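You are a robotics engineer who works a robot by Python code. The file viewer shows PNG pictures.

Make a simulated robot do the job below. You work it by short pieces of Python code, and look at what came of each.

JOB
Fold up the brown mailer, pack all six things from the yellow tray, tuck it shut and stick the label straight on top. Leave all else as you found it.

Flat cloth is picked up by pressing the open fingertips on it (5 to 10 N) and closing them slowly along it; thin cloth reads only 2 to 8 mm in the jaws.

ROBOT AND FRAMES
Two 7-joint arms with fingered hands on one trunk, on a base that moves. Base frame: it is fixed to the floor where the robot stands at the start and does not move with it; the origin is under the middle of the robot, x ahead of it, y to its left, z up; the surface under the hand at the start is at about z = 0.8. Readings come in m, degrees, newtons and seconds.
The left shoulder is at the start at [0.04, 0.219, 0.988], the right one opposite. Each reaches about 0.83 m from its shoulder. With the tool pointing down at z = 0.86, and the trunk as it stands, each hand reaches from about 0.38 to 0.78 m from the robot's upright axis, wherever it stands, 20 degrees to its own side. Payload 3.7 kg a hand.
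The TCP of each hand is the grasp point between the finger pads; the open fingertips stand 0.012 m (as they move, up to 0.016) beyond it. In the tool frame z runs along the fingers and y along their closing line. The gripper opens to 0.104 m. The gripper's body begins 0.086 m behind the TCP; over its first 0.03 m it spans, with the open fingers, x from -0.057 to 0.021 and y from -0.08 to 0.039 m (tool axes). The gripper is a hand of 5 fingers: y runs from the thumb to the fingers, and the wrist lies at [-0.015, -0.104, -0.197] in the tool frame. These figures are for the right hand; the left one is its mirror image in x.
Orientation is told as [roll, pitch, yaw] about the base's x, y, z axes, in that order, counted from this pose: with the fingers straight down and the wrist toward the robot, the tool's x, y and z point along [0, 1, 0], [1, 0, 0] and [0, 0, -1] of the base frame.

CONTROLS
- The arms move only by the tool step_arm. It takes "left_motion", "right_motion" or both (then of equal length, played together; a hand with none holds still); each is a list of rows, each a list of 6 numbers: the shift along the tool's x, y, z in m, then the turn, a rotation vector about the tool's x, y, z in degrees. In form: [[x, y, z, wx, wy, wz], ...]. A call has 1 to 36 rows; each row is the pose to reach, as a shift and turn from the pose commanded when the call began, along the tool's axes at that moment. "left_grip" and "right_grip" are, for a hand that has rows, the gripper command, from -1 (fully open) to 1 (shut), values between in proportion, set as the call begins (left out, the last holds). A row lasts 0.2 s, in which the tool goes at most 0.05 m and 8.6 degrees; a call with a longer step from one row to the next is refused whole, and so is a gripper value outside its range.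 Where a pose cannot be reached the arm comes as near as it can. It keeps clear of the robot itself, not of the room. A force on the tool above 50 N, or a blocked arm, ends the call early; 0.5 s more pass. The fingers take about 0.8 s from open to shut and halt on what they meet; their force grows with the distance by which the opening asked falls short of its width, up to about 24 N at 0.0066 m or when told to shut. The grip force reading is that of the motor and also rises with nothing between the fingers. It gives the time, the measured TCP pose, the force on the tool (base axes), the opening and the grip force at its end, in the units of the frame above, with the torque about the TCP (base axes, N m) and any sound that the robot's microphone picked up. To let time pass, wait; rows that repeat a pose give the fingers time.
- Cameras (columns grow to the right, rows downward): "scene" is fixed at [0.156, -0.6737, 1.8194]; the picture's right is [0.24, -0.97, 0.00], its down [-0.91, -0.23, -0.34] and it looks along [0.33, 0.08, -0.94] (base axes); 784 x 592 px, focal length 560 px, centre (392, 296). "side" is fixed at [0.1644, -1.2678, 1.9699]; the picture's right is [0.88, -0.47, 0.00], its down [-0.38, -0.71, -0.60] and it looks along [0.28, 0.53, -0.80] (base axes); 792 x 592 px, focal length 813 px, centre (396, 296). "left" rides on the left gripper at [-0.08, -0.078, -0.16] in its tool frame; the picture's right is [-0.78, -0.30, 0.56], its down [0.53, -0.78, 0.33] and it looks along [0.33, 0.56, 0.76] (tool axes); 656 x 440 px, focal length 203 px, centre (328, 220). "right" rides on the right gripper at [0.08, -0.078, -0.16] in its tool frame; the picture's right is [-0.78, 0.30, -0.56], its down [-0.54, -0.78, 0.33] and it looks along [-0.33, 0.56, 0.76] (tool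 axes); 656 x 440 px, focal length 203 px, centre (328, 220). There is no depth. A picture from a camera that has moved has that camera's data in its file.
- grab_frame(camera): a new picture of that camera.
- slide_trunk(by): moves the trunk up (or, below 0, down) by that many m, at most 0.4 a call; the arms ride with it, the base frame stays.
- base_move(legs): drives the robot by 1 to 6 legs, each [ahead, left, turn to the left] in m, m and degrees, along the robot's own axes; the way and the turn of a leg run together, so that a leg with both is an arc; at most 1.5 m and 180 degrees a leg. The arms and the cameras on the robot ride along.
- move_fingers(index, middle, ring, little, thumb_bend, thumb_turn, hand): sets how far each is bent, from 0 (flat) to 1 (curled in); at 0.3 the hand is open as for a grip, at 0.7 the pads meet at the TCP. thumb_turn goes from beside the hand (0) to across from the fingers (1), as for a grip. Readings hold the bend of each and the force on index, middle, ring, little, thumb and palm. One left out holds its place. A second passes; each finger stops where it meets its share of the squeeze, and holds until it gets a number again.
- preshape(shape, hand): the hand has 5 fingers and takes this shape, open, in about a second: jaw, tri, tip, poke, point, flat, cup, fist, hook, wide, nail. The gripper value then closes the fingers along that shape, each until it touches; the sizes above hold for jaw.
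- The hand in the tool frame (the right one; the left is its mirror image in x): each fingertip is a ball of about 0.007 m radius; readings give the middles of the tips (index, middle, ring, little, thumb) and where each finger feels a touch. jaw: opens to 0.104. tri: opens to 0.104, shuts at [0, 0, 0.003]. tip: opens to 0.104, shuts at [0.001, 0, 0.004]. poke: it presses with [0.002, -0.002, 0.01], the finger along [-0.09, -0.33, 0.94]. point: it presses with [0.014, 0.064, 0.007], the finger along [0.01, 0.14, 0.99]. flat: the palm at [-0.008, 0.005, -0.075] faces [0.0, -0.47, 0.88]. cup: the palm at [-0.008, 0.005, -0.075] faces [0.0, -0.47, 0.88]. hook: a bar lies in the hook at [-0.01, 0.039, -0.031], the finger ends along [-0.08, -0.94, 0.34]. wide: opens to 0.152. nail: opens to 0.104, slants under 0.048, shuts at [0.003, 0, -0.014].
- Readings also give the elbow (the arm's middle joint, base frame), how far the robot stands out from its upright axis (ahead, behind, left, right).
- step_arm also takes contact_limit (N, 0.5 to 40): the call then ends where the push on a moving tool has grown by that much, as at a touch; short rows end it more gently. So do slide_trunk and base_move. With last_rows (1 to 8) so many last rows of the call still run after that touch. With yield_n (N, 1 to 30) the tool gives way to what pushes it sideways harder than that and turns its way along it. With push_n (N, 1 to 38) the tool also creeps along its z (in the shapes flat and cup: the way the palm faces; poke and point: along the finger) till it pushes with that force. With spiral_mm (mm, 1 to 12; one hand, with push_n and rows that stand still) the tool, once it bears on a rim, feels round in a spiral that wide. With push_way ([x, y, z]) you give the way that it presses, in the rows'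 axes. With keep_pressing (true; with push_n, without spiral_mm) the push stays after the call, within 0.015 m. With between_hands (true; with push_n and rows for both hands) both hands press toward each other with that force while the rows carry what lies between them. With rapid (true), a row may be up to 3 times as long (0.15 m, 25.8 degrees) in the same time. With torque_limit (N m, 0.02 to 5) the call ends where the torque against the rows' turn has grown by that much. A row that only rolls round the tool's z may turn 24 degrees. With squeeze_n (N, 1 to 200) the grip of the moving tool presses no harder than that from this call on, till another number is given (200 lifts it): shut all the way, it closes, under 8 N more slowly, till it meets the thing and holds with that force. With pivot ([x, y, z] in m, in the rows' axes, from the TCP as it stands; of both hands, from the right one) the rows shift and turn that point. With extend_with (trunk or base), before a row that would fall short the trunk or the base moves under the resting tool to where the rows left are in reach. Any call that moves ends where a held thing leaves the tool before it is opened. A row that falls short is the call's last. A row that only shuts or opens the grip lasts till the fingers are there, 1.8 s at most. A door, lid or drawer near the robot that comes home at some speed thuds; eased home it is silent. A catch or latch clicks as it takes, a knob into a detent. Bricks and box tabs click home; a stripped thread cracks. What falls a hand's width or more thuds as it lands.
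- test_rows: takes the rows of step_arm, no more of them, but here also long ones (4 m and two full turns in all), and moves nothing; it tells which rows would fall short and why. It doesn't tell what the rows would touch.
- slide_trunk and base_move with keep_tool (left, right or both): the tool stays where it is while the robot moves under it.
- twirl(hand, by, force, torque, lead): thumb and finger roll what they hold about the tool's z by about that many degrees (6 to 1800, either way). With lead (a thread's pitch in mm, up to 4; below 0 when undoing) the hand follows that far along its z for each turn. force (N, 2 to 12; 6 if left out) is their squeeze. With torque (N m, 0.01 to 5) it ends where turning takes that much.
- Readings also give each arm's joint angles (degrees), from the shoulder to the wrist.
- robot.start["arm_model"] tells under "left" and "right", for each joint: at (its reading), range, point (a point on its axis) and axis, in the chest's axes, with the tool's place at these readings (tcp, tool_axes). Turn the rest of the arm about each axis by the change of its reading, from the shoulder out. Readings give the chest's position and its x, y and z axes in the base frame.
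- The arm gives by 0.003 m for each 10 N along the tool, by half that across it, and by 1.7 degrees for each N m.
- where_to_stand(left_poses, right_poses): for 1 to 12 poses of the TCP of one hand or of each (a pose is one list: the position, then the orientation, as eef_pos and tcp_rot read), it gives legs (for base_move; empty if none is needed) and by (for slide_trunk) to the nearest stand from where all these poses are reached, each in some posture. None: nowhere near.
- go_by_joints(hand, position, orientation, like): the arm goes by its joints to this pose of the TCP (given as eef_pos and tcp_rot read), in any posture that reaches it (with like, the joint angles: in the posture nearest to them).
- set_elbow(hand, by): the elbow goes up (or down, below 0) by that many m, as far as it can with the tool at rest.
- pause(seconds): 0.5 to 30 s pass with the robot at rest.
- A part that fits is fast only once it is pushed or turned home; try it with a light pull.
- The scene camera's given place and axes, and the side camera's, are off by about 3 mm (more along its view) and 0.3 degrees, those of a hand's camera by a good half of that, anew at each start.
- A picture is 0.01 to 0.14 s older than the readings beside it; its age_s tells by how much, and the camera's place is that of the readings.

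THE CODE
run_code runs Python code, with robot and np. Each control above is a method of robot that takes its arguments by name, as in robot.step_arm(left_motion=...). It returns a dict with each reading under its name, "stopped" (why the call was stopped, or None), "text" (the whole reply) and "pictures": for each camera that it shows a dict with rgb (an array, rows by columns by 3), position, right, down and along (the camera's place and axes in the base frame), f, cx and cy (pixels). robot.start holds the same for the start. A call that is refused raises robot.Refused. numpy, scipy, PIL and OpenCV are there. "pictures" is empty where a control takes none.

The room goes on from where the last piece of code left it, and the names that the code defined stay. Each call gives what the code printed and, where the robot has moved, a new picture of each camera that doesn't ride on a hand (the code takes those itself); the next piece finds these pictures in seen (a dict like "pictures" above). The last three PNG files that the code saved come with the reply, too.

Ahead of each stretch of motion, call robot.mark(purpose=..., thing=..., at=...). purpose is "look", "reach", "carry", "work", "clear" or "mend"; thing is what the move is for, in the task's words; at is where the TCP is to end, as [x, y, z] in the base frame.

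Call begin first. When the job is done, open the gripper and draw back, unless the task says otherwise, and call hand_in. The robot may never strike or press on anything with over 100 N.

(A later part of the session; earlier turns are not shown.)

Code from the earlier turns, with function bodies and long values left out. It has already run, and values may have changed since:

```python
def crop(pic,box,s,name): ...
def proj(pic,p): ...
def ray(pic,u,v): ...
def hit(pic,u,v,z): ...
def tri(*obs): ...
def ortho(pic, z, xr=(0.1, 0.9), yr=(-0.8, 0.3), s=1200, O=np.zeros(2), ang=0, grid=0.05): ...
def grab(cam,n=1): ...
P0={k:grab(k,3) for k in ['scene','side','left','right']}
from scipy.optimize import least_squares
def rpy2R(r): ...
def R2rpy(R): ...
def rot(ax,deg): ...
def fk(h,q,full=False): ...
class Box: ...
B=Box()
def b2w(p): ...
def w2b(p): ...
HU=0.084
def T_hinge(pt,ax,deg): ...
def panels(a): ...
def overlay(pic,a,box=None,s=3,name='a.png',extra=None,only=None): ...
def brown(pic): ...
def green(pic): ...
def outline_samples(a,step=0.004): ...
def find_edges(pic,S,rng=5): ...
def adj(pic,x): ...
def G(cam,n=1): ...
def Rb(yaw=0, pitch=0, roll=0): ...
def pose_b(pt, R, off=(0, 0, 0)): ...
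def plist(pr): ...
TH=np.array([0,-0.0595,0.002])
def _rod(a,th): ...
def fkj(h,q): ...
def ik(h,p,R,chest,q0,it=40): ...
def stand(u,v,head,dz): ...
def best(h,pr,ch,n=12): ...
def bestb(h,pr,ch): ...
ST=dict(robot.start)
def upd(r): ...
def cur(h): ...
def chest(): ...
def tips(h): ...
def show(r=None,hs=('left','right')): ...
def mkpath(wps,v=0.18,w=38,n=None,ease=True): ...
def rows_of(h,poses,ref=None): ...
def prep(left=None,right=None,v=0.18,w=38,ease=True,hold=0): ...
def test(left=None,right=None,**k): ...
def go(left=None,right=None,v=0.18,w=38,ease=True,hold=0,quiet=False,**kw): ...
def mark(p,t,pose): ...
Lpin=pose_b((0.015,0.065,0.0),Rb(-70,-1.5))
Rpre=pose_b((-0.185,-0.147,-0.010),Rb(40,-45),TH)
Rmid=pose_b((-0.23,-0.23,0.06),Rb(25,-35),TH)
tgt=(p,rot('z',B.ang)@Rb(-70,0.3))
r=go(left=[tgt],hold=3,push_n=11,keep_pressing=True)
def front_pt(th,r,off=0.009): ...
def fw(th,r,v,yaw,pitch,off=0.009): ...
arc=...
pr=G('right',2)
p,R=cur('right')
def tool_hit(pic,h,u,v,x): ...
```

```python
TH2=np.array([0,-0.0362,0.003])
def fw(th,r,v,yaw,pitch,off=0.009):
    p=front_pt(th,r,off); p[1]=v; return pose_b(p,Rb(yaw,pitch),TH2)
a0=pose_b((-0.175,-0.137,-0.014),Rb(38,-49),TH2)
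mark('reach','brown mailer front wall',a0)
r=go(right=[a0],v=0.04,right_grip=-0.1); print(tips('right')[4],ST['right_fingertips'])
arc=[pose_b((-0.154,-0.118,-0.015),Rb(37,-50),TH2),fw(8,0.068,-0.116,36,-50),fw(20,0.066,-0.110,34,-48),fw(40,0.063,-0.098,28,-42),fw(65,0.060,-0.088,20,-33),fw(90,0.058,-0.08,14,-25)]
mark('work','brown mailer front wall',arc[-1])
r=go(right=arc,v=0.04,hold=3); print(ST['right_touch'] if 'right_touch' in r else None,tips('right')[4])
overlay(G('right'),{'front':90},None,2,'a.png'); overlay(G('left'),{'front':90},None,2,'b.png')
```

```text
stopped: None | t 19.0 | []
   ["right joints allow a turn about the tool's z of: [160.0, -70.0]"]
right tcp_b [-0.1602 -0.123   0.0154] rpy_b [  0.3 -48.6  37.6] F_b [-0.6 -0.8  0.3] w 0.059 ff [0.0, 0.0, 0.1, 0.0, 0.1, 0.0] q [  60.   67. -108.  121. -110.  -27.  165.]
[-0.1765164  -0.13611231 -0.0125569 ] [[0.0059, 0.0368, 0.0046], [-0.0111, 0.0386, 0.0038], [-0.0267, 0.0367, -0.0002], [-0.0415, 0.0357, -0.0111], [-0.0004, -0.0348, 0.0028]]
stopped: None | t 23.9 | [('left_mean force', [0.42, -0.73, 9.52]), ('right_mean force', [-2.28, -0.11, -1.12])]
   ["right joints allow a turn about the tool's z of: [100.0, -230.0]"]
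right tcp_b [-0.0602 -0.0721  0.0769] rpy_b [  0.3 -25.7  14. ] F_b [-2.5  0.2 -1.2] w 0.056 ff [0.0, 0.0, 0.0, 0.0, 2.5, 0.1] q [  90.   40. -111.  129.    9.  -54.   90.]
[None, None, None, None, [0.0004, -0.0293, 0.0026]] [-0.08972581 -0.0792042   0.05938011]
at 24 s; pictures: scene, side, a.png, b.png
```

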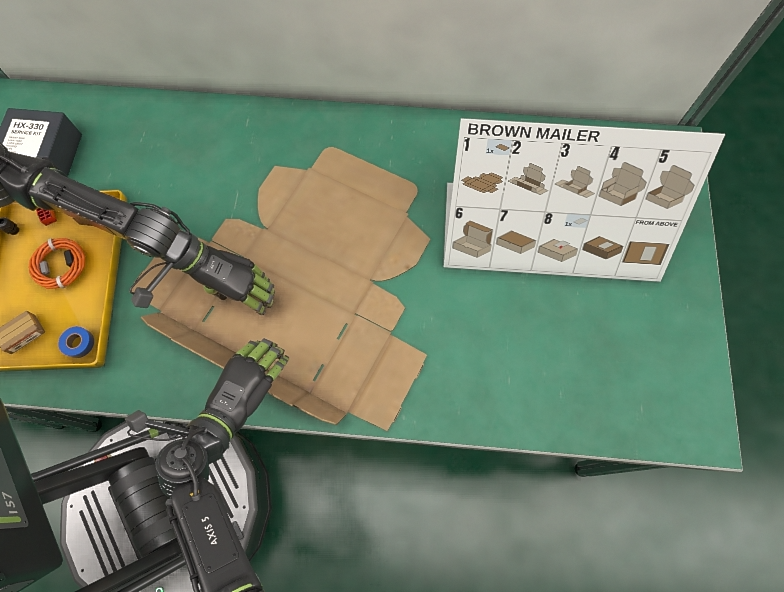

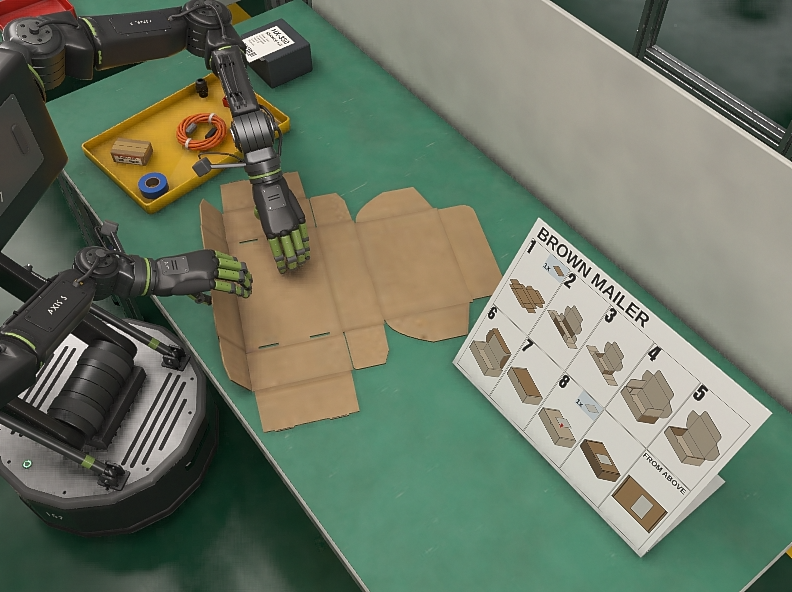

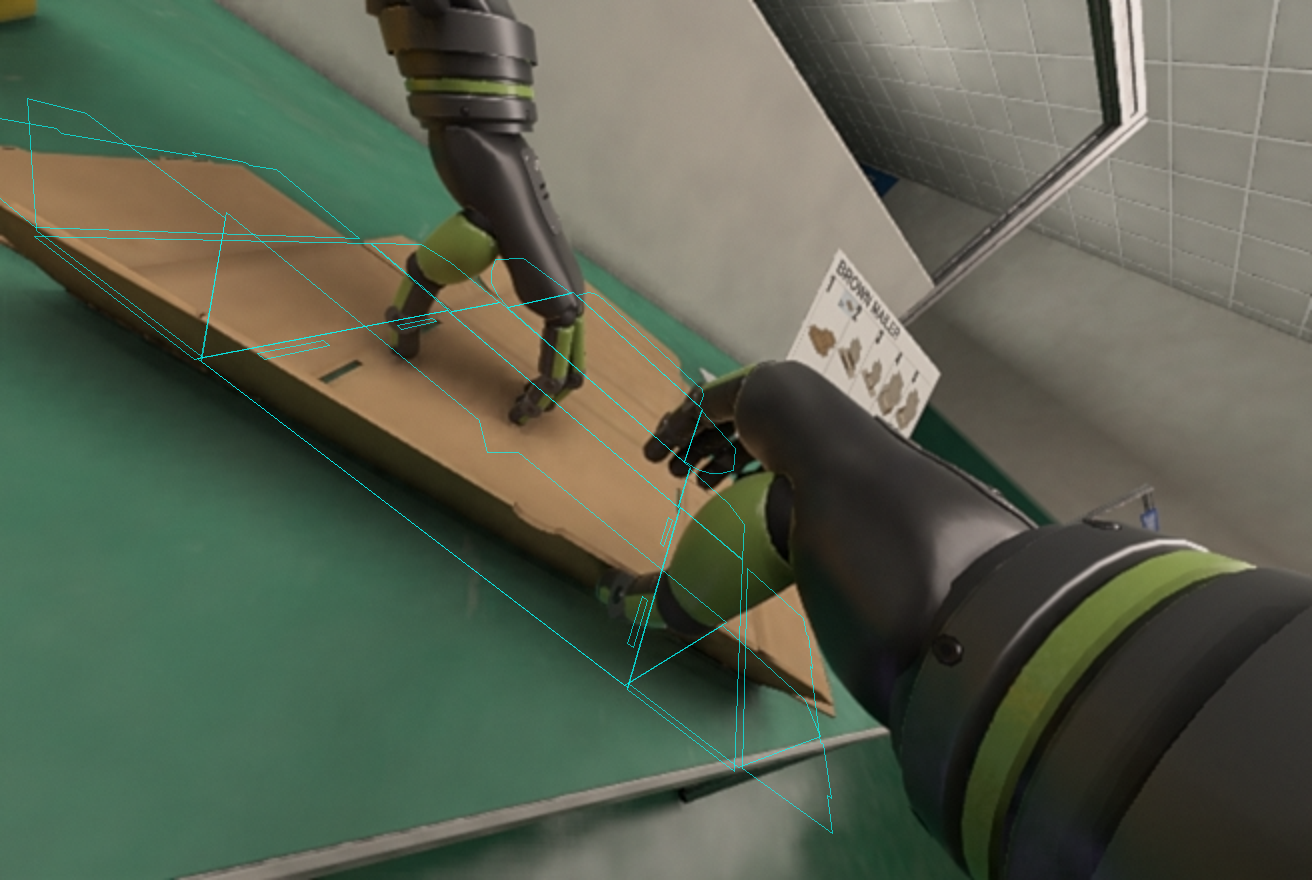

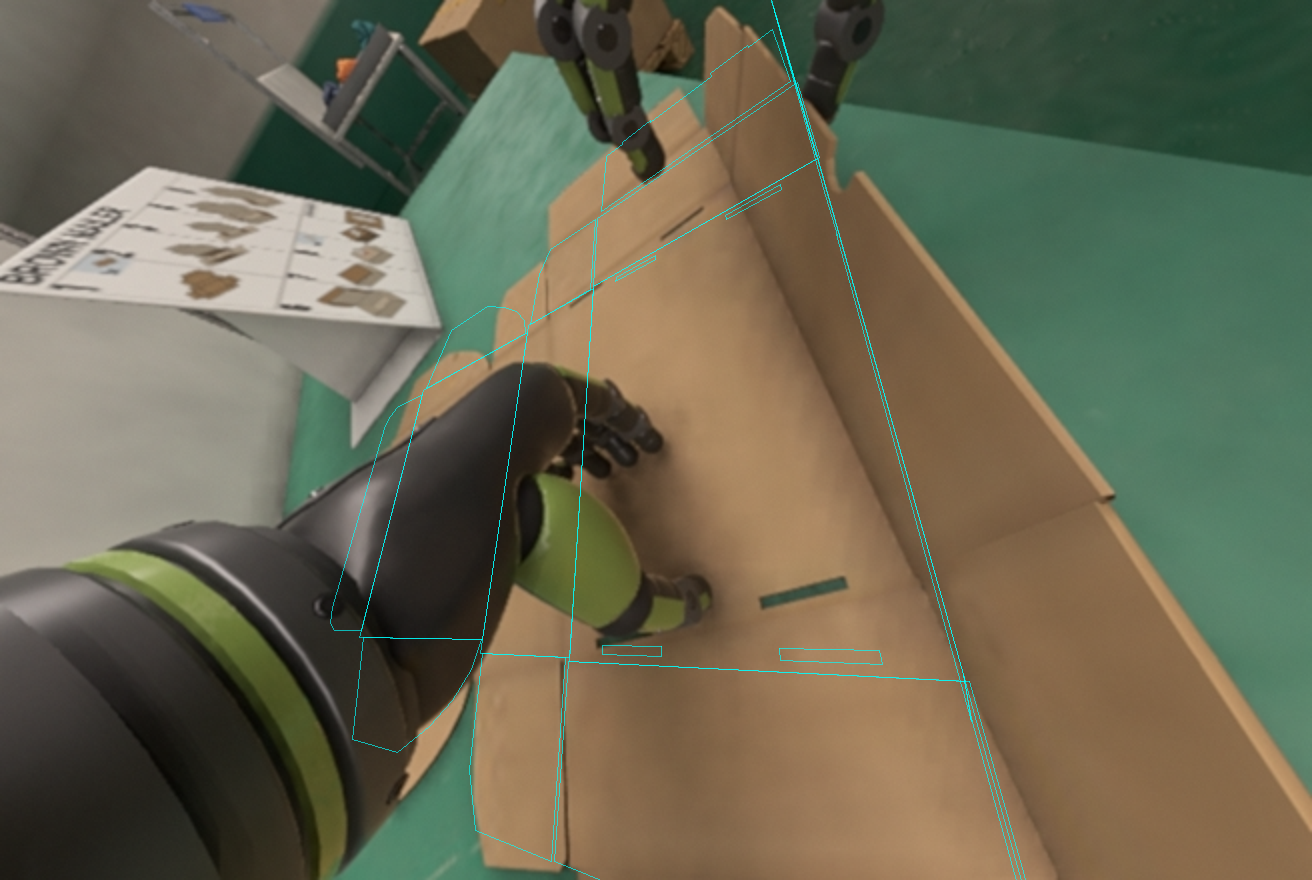

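```python
ANG={}
def fitbox(pics,free=('x','y','ang'),rngs=(8,5,3),only=None,verbose=True):
    def get(): return np.array([{'x':B.O[0]*500,'y':B.O[1]*500,'ang':B.ang}.get(k,ANG.get(k,0)) for k in free],float)
    def put(x):
        for k,v in zip(free,x):
            if k=='x':B.O[0]=v/500
            elif k=='y':B.O[1]=v/500
            elif k=='ang':B.ang=v
            else: ANG[k]=v
    flat=outline_samples({}); 
    def pts():
        S=outline_samples(ANG); return S
    for rg in rngs:
        S=[(p,t,n,(k,i)) for i,(p,t,n,k) in enumerate(pts()) if only is None or k in only]
        Es=[(pic,find_edges(pic,S,rg)) for pic in pics]; x0=get()
        def f(x):
            put(x); A=b2w(np.array([s[0] for s in pts()])); o=[]
            for pic,E in Es:
                if E: o.append(((proj(pic,A[[e[3][1] for e in E]])-np.array([e[1] for e in E]))*np.array([e[2] for e in E])).sum(1))
            return np.r_[np.concatenate(o),(x-x0)*0.02]
        s=least_squares(f,x0,loss='cauchy',f_scale=0.7,diff_step=None); put(s.x)
    if verbose: print('O',np.round(B.O,4),'ang',round(B.ang,2),{k:round(v,1) for k,v in ANG.items()},'n',[len(E) for _,E in Es],'med',np.round(np.median(np.abs(s.fun)),2))
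def pose_from(pic,pairs):
    A=np.array([p for p,uv in pairs]); Wp=np.array([hit(pic,*uv,B.O[2])[:2] for p,uv in pairs])
    a=A-A.mean(0); b=Wp-Wp.mean(0); th=np.arctan2((a[:,0]*b[:,1]-a[:,1]*b[:,0]).sum(),(a*b).sum())
    B.ang=np.degrees(th); B.O[:2]=Wp.mean(0)-rot('z',B.ang)[:2,:2]@A.mean(0)
def pics(n=2): 
    global PC; PC={k:G(k,n) for k in('scene','side','left','right')}; return PC
pics()
pose_from(PC['scene'],[((0.0785,-0.284),(426,355)),((-0.0785,-0.284),(388,430)),((0.294,0.184),(274,166))])
for k in ('front',): ANG[k]=60
fitbox(PC.values(),('x','y','ang','front'))
overlay(PC['scene'],ANG,(120,130,450,450),4,'a.png'); overlay(PC['left'],ANG,None,2,'b.png')
show(); print(tips('left'),tips('right')[4],ST['left_touch'])
```

```text
O [ 0.4063 -0.3767  0.8025] ang -13.51 {'front': np.float64(58.4)} n [393, 411, 171, 122] med 0.18
left tcp_b [0.0035 0.0719 0.0112] rpy_b [  0.    0.2 -80.5] F_b [ 1.  -1.2 10.3] w 0.0635 ff [4.3, 1.9, 0.1, 0.1, 3.8, 0.0] q [ 70.  52. -81. 108.  72. -50.   6.]
right tcp_b [-0.0959 -0.0453  0.0769] rpy_b [  0.3 -25.7   3.6] F_b [-2.4  0.7 -1.2] w 0.056 ff [0.0, 0.0, 0.0, 0.0, 2.5, 0.1] q [  90.   40. -111.  129.    9.  -54.   90.]
[[ 0.00471086  0.03027249  0.00695586]
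 [ 0.02154374  0.03207899  0.00685237]
 [ 0.03800209  0.03309493  0.01184641]
 [ 0.05252371  0.03477733  0.02334389]
 [-0.00094155  0.10577128  0.00851905]] [-0.12630536 -0.04704988  0.05938011] [[-0.009, 0.0438, 0.012], [0.0096, 0.0418, 0.0121], None, None, [-0.0042, -0.0373, 0.0115]]
at 24 s; pictures: a.png, b.png
```

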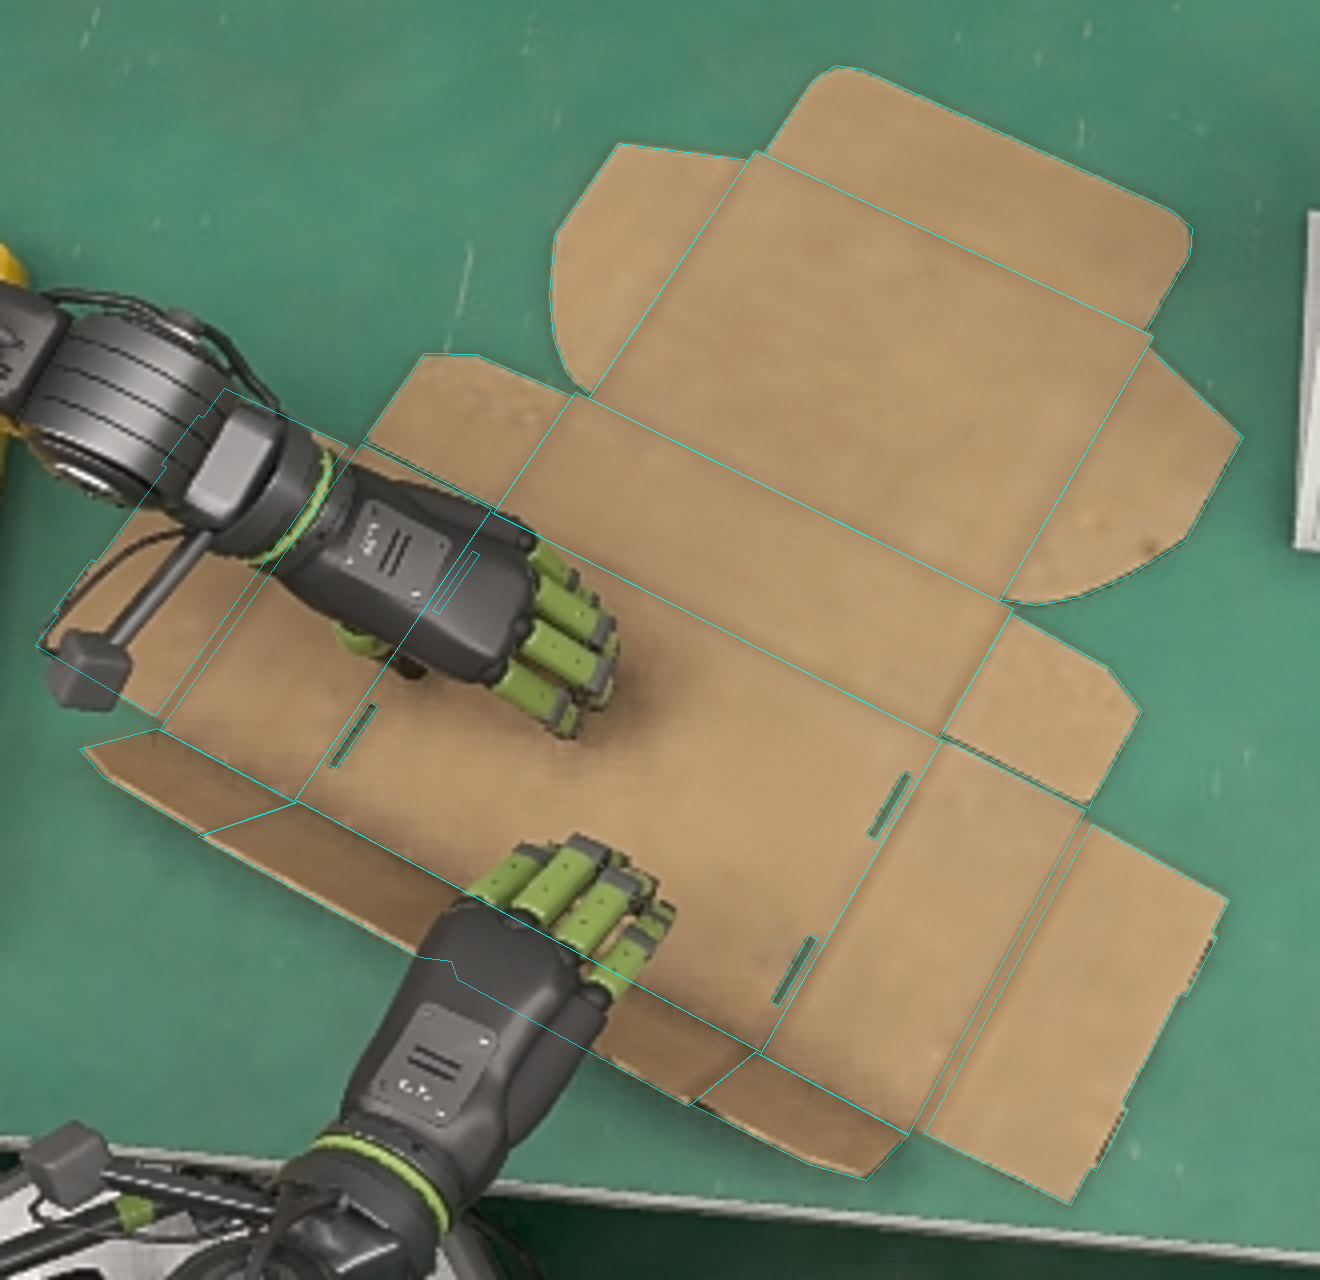

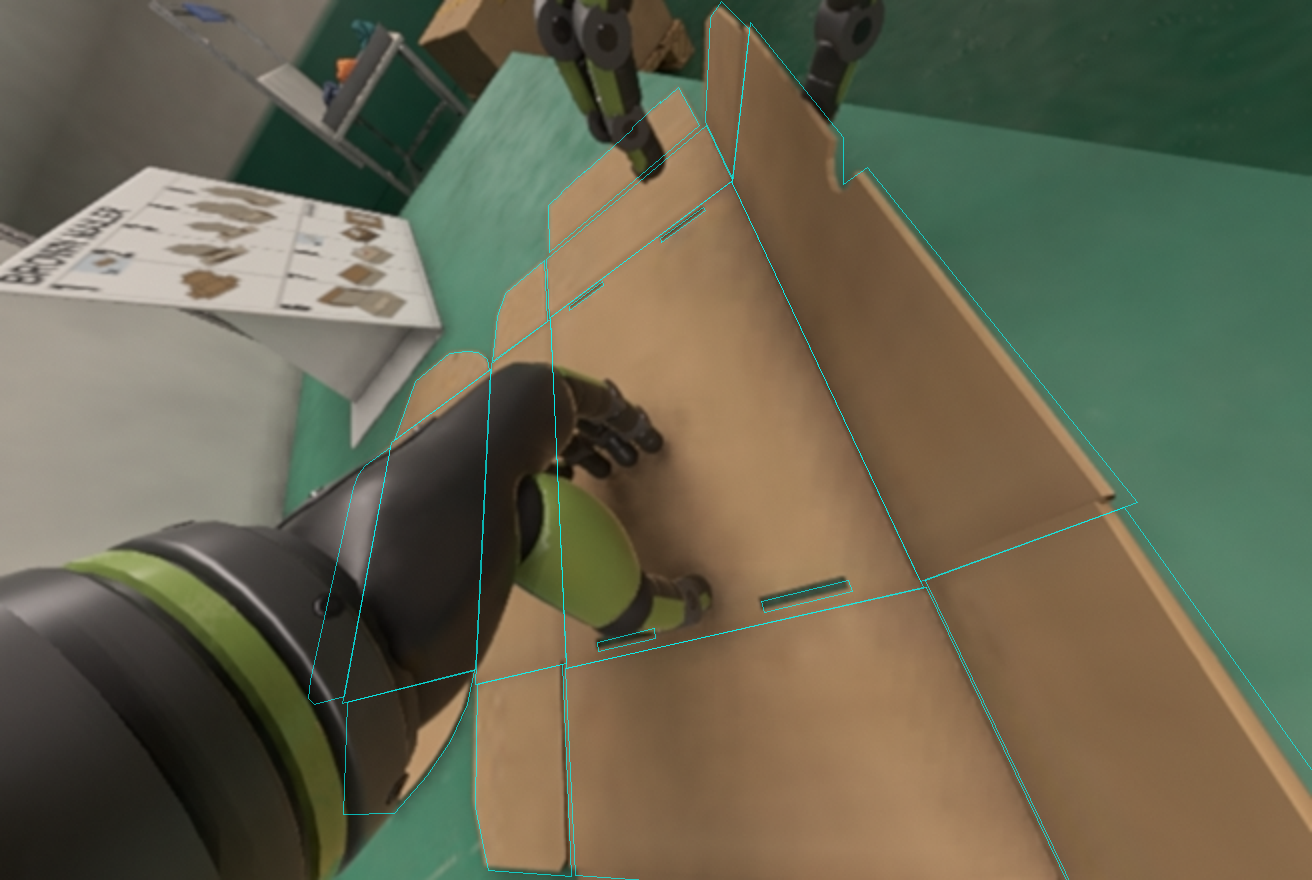

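```python
print(ST['left_fingertips'],ST['left_bend'])
t=pose_b((-0.155,-0.035,0.040),Rb(2,-36),TH2)
mark('mend','brown mailer front wall',t)
r=go(right=[pose_b((-0.142,-0.042,0.05),Rb(3,-30),TH2),t],v=0.05,hold=2)
p,R=cur('left'); tgt=(p,rot('z',B.ang)@Rb(-80.5,0.3))
r=go(left=[tgt],hold=4,push_n=16,keep_pressing=True,left_grip=-1); print(ST['left_touch'],ST['left_fingertips'])
pics(); ANG['front']=45; fitbox(PC.values(),('x','y','ang','front'),(10,8,5,3))
overlay(PC['left'],ANG,None,2,'b.png'); overlay(PC['right'],ANG,None,2,'a.png')
```

```text
[[-0.0057, 0.0413, 0.0041], [0.0112, 0.0423, 0.0042], [0.0276, 0.044, -0.0008], [0.0422, 0.0447, -0.0123], [0.0012, -0.0341, 0.0028]] [0.44, 0.43, 0.42, 0.42, 0.48, 1.0]
stopped: None | t 25.9 | [('left_mean force', [-0.78, -0.8, 12.17]), ('right_mean force', [-0.42, -0.14, -0.19])]
   ["right joints allow a turn about the tool's z of: [90.0, -230.0]"]
right tcp_b [-0.1288 -0.034   0.0638] rpy_b [ -0.2 -35.8   2.2] F_b [-0.7 -0.2  0.4] w 0.0572 ff [0.1, 0.0, 0.0, 0.0, 0.5, 0.0] q [  77.   43. -112.  135.  -16.  -63.   97.]
stopped: None | t 27.7 | [('left_mean force', [-0.77, 2.46, 13.15]), ('right_mean force', [0.01, 0.39, -0.23])]
   ["left joints allow a turn about the tool's z of: [170.0, -160.0]"]
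left tcp_b [0.0037 0.0728 0.0087] rpy_b [  0.1  -0.7 -80.6] F_b [ 0.4 -2.2 14.8] w 0.0957 ff [0.0, 12.5, 0.0, 0.1, 2.6, 0.0] q [ 69.  52. -81. 107.  71. -48.   6.]
[None, [0.0084, 0.0708, 0.0095], None, None, [0.0002, -0.0605, 0.0069]] [[-0.0062, 0.0608, 0.0021], [0.0107, 0.067, 0.0021], [0.028, 0.0602, 0.0003], [0.0419, 0.0537, -0.0164], [0.0004, -0.0613, 0.0]]
O [ 0.4068 -0.375   0.8025] ang -13.5 {'front': np.float64(29.1)} n [371, 391, 202, 139] med 0.2
at 28 s; pictures: scene, side, b.png, a.png
```

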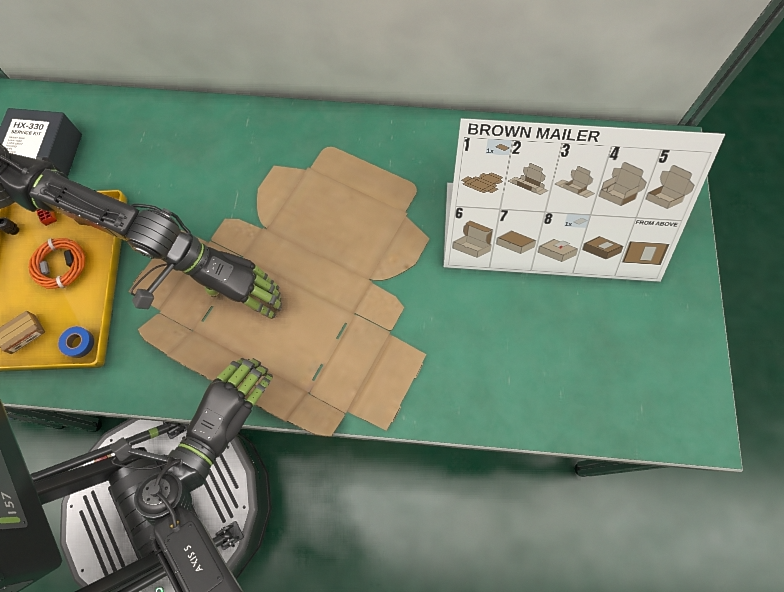

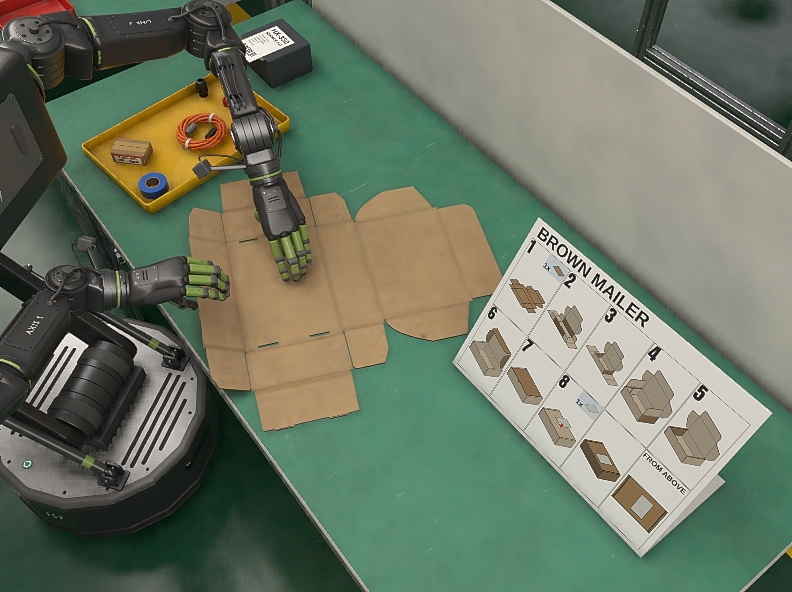

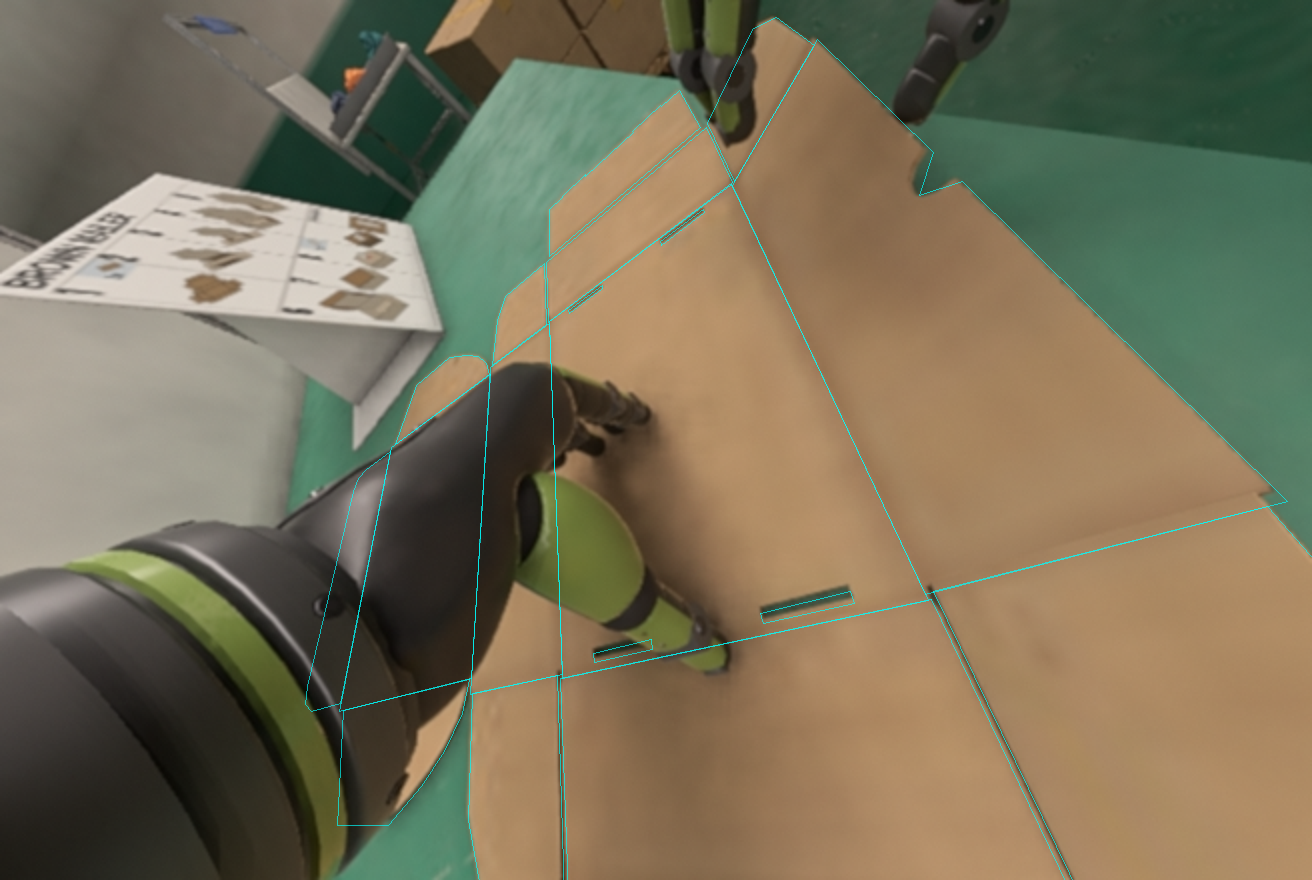

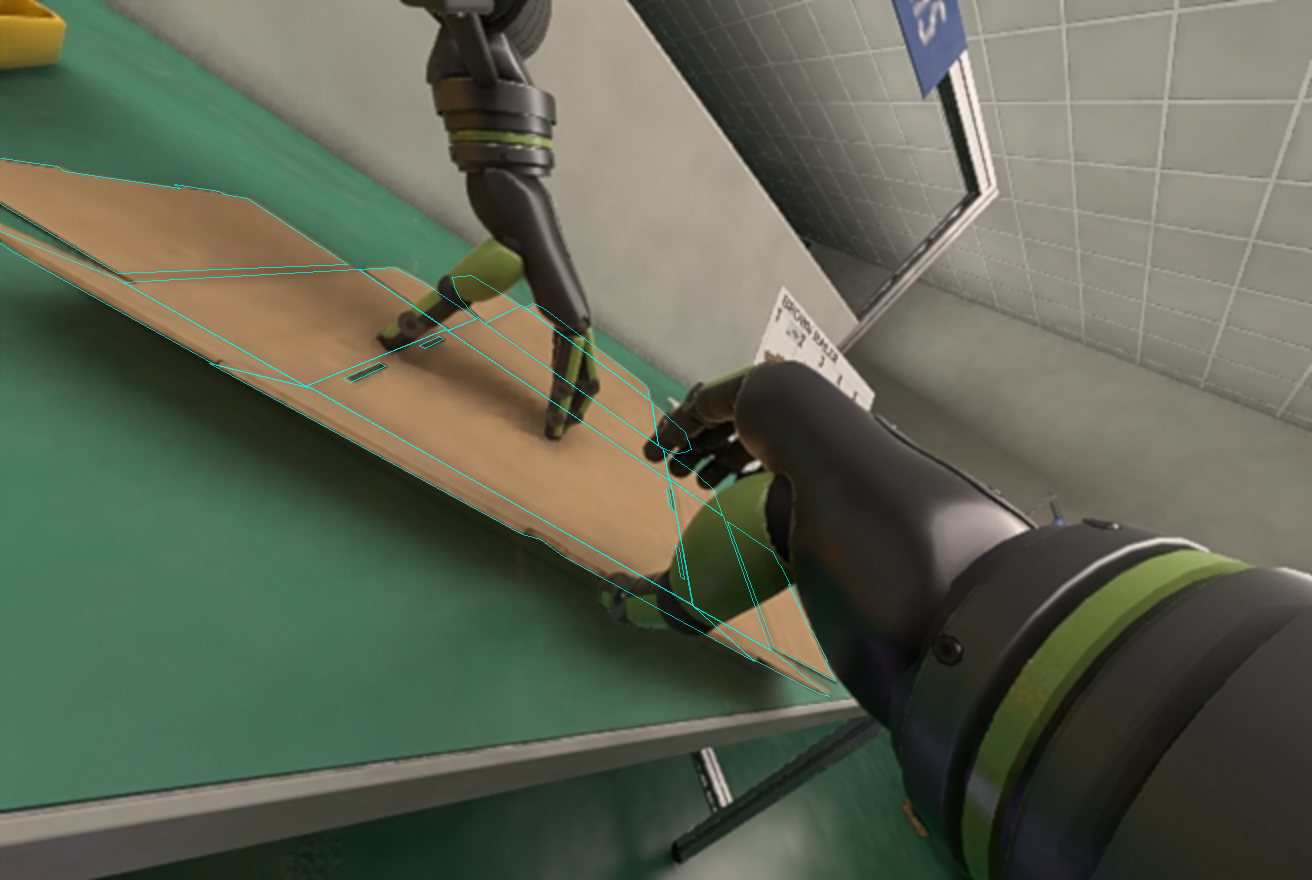

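```python
arc=[pose_b((-0.163,-0.04,0.028),Rb(2,-40),TH2),pose_b((-0.146,-0.043,0.024),Rb(2,-42),TH2)]+[fw(th,0.057,-0.045,1,pt) for th,pt in[(42,-42),(60,-38),(80,-33),(100,-28),(121,-23)]]
mark('work','brown mailer front wall',arc[-1])
test(right=arc,v=0.05)
r=go(right=arc,v=0.05,hold=2); print(ST['right_touch'],tips('right')[4]); show(hs=('left',))
pics()
for k in('front',):ANG[k]=120
fitbox(PC.values(),('x','y','ang'),(8,5,3),only=['lid','tuck','dL','dR','ebL','ebR','iL','iR'])
overlay(PC['left'],ANG,None,2,'b.png'); overlay(PC['right'],ANG,None,2,'a.png')
```

```text
14 rows: every row is in reach
right fingertips at the last pose, as now bent (base frame): [[0.401, -0.412, 0.883], [0.398, -0.429, 0.883], [0.394, -0.445, 0.887], [0.387, -0.459, 0.899], [0.335, -0.404, 0.856]]
stopped: None | t 31.7 | [('left_mean force', [-0.17, -5.33, 16.08]), ('right_mean force', [-3.55, 1.03, 0.77])]
   ["right joints allow a turn about the tool's z of: [120.0, -210.0]"]
right tcp_b [-0.032  -0.045   0.0729] rpy_b [ -0.3 -22.7   1.2] F_b [-2.7  0.1  1.3] w 0.0544 ff [0.0, 0.0, 0.0, 0.1, 3.2, 0.0] q [  92.   29. -110.  114.   19.  -51.   88.]
[None, None, None, None, [-0.0004, -0.0284, 0.0082]] [-0.06065323 -0.0458568   0.05744553]
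left tcp_b [0.0038 0.0681 0.0102] rpy_b [  0.4  -1.3 -80.8] F_b [ 1.5 -5.9 16.4] w 0.1037 ff [0.1, 15.5, 0.1, 0.0, 0.9, 0.0] q [ 69.  52. -81. 108.  71. -48.   6.]
O [ 0.4066 -0.3748  0.8025] ang -13.48 {'front': 120} n [307, 327, 116, 118] med 0.2
at 32 s; pictures: scene, side, b.png, a.png
```

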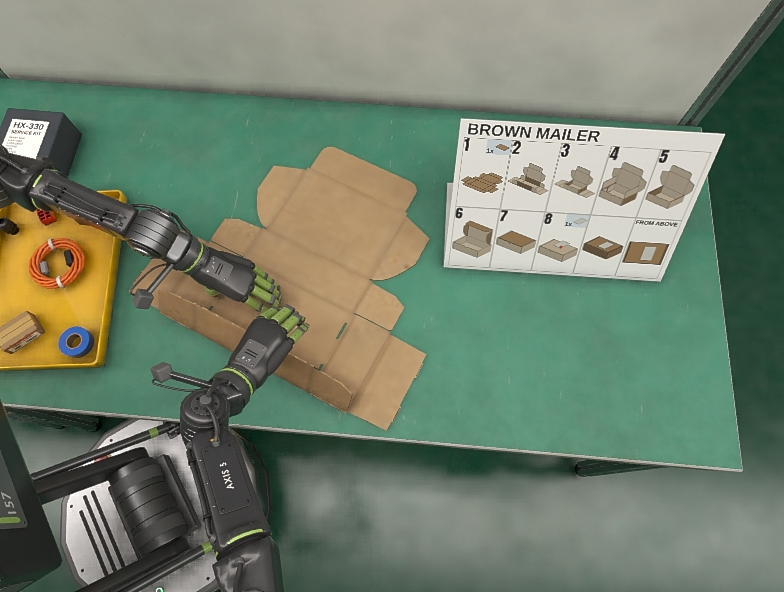

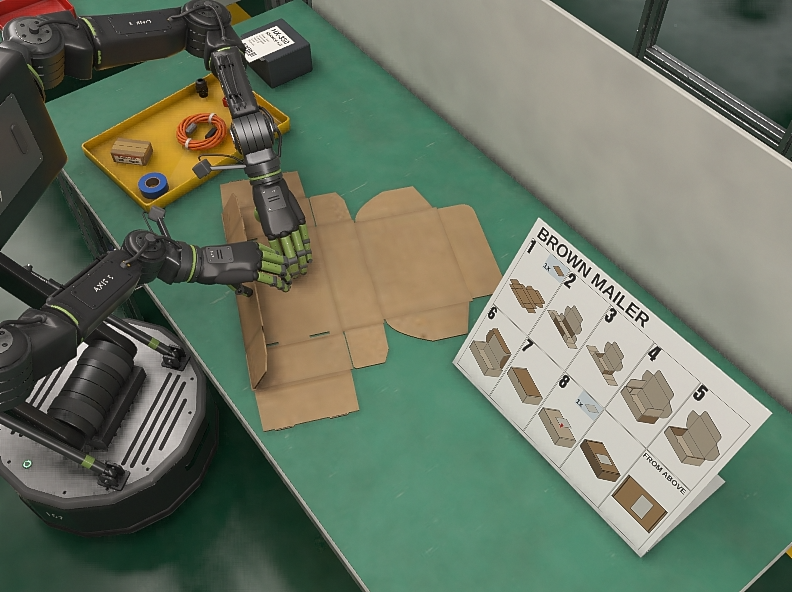

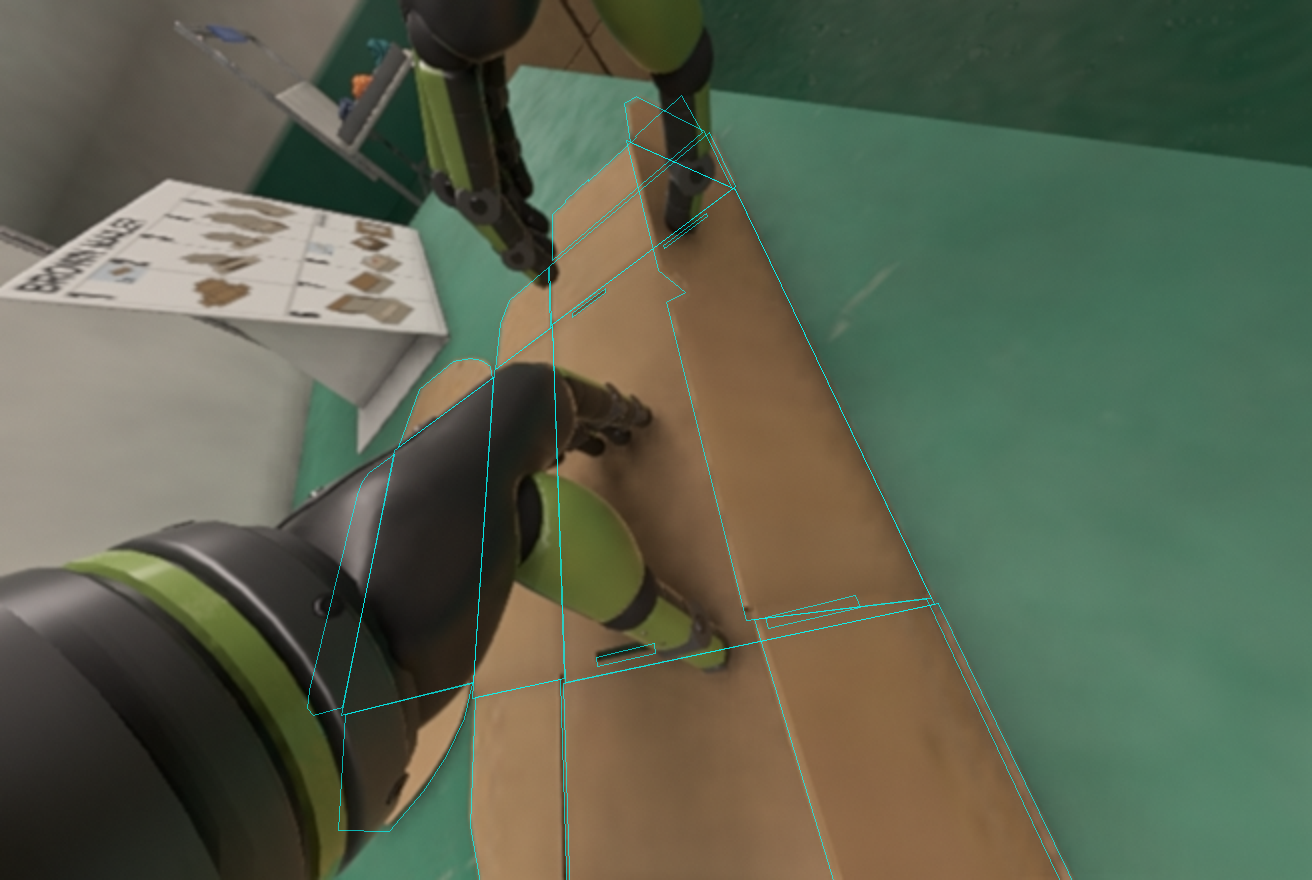

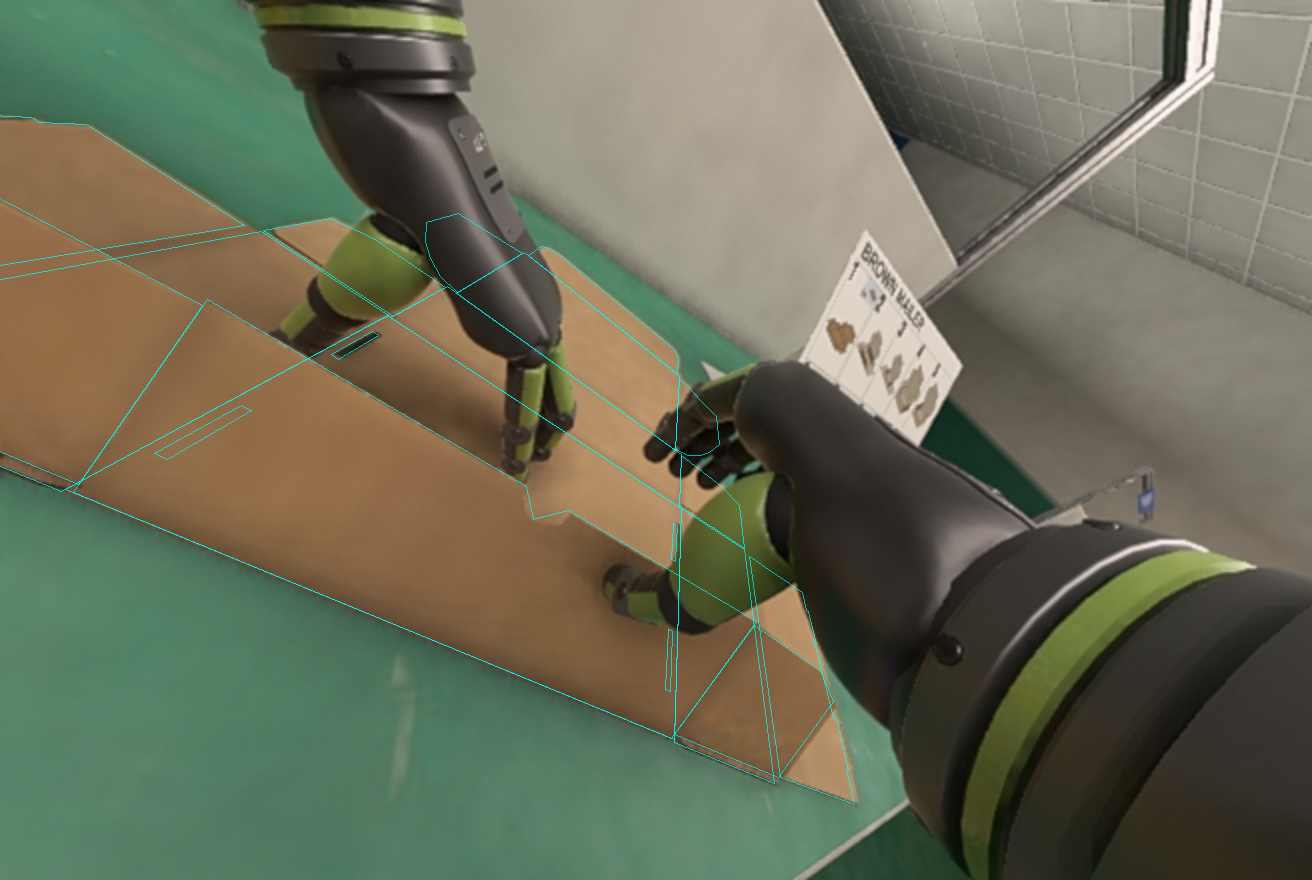

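```python
t=pose_b((-0.086,-0.045,0.052),Rb(0,-4))
mark('work','brown mailer front wall',t)
r=go(right=[fw(100,0.057,-0.045,0,-18),t],v=0.06,hold=2)
pics(); ANG['front']=87
fitbox(PC.values(),('x','y','ang','front'),(6,4,3))
overlay(PC['left'],ANG,None,2,'b.png'); overlay(PC['right'],ANG,None,2,'a.png')
```

```text
stopped: None | t 33.8 | [('left_mean force', [-0.37, -3.47, 16.81]), ('right_mean force', [-0.43, 0.18, 0.02])]
   ["right joints allow a turn about the tool's z of: [120.0, -30.0]"]
right tcp_b [-0.0847 -0.045   0.0488] rpy_b [ 0.5 -4.3 -0.1] F_b [-0.3  0.  -0.6] w 0.0575 ff [0.0, 0.0, 0.1, 0.0, 0.2, 0.1] q [ 100.   28. -114.  116.   46.  -52.   79.]
O [ 0.4065 -0.375   0.8025] ang -13.47 {'front': np.float64(89.5)} n [315, 326, 139, 122] med 0.21
at 34 s; pictures: scene, side, b.png, a.png
```

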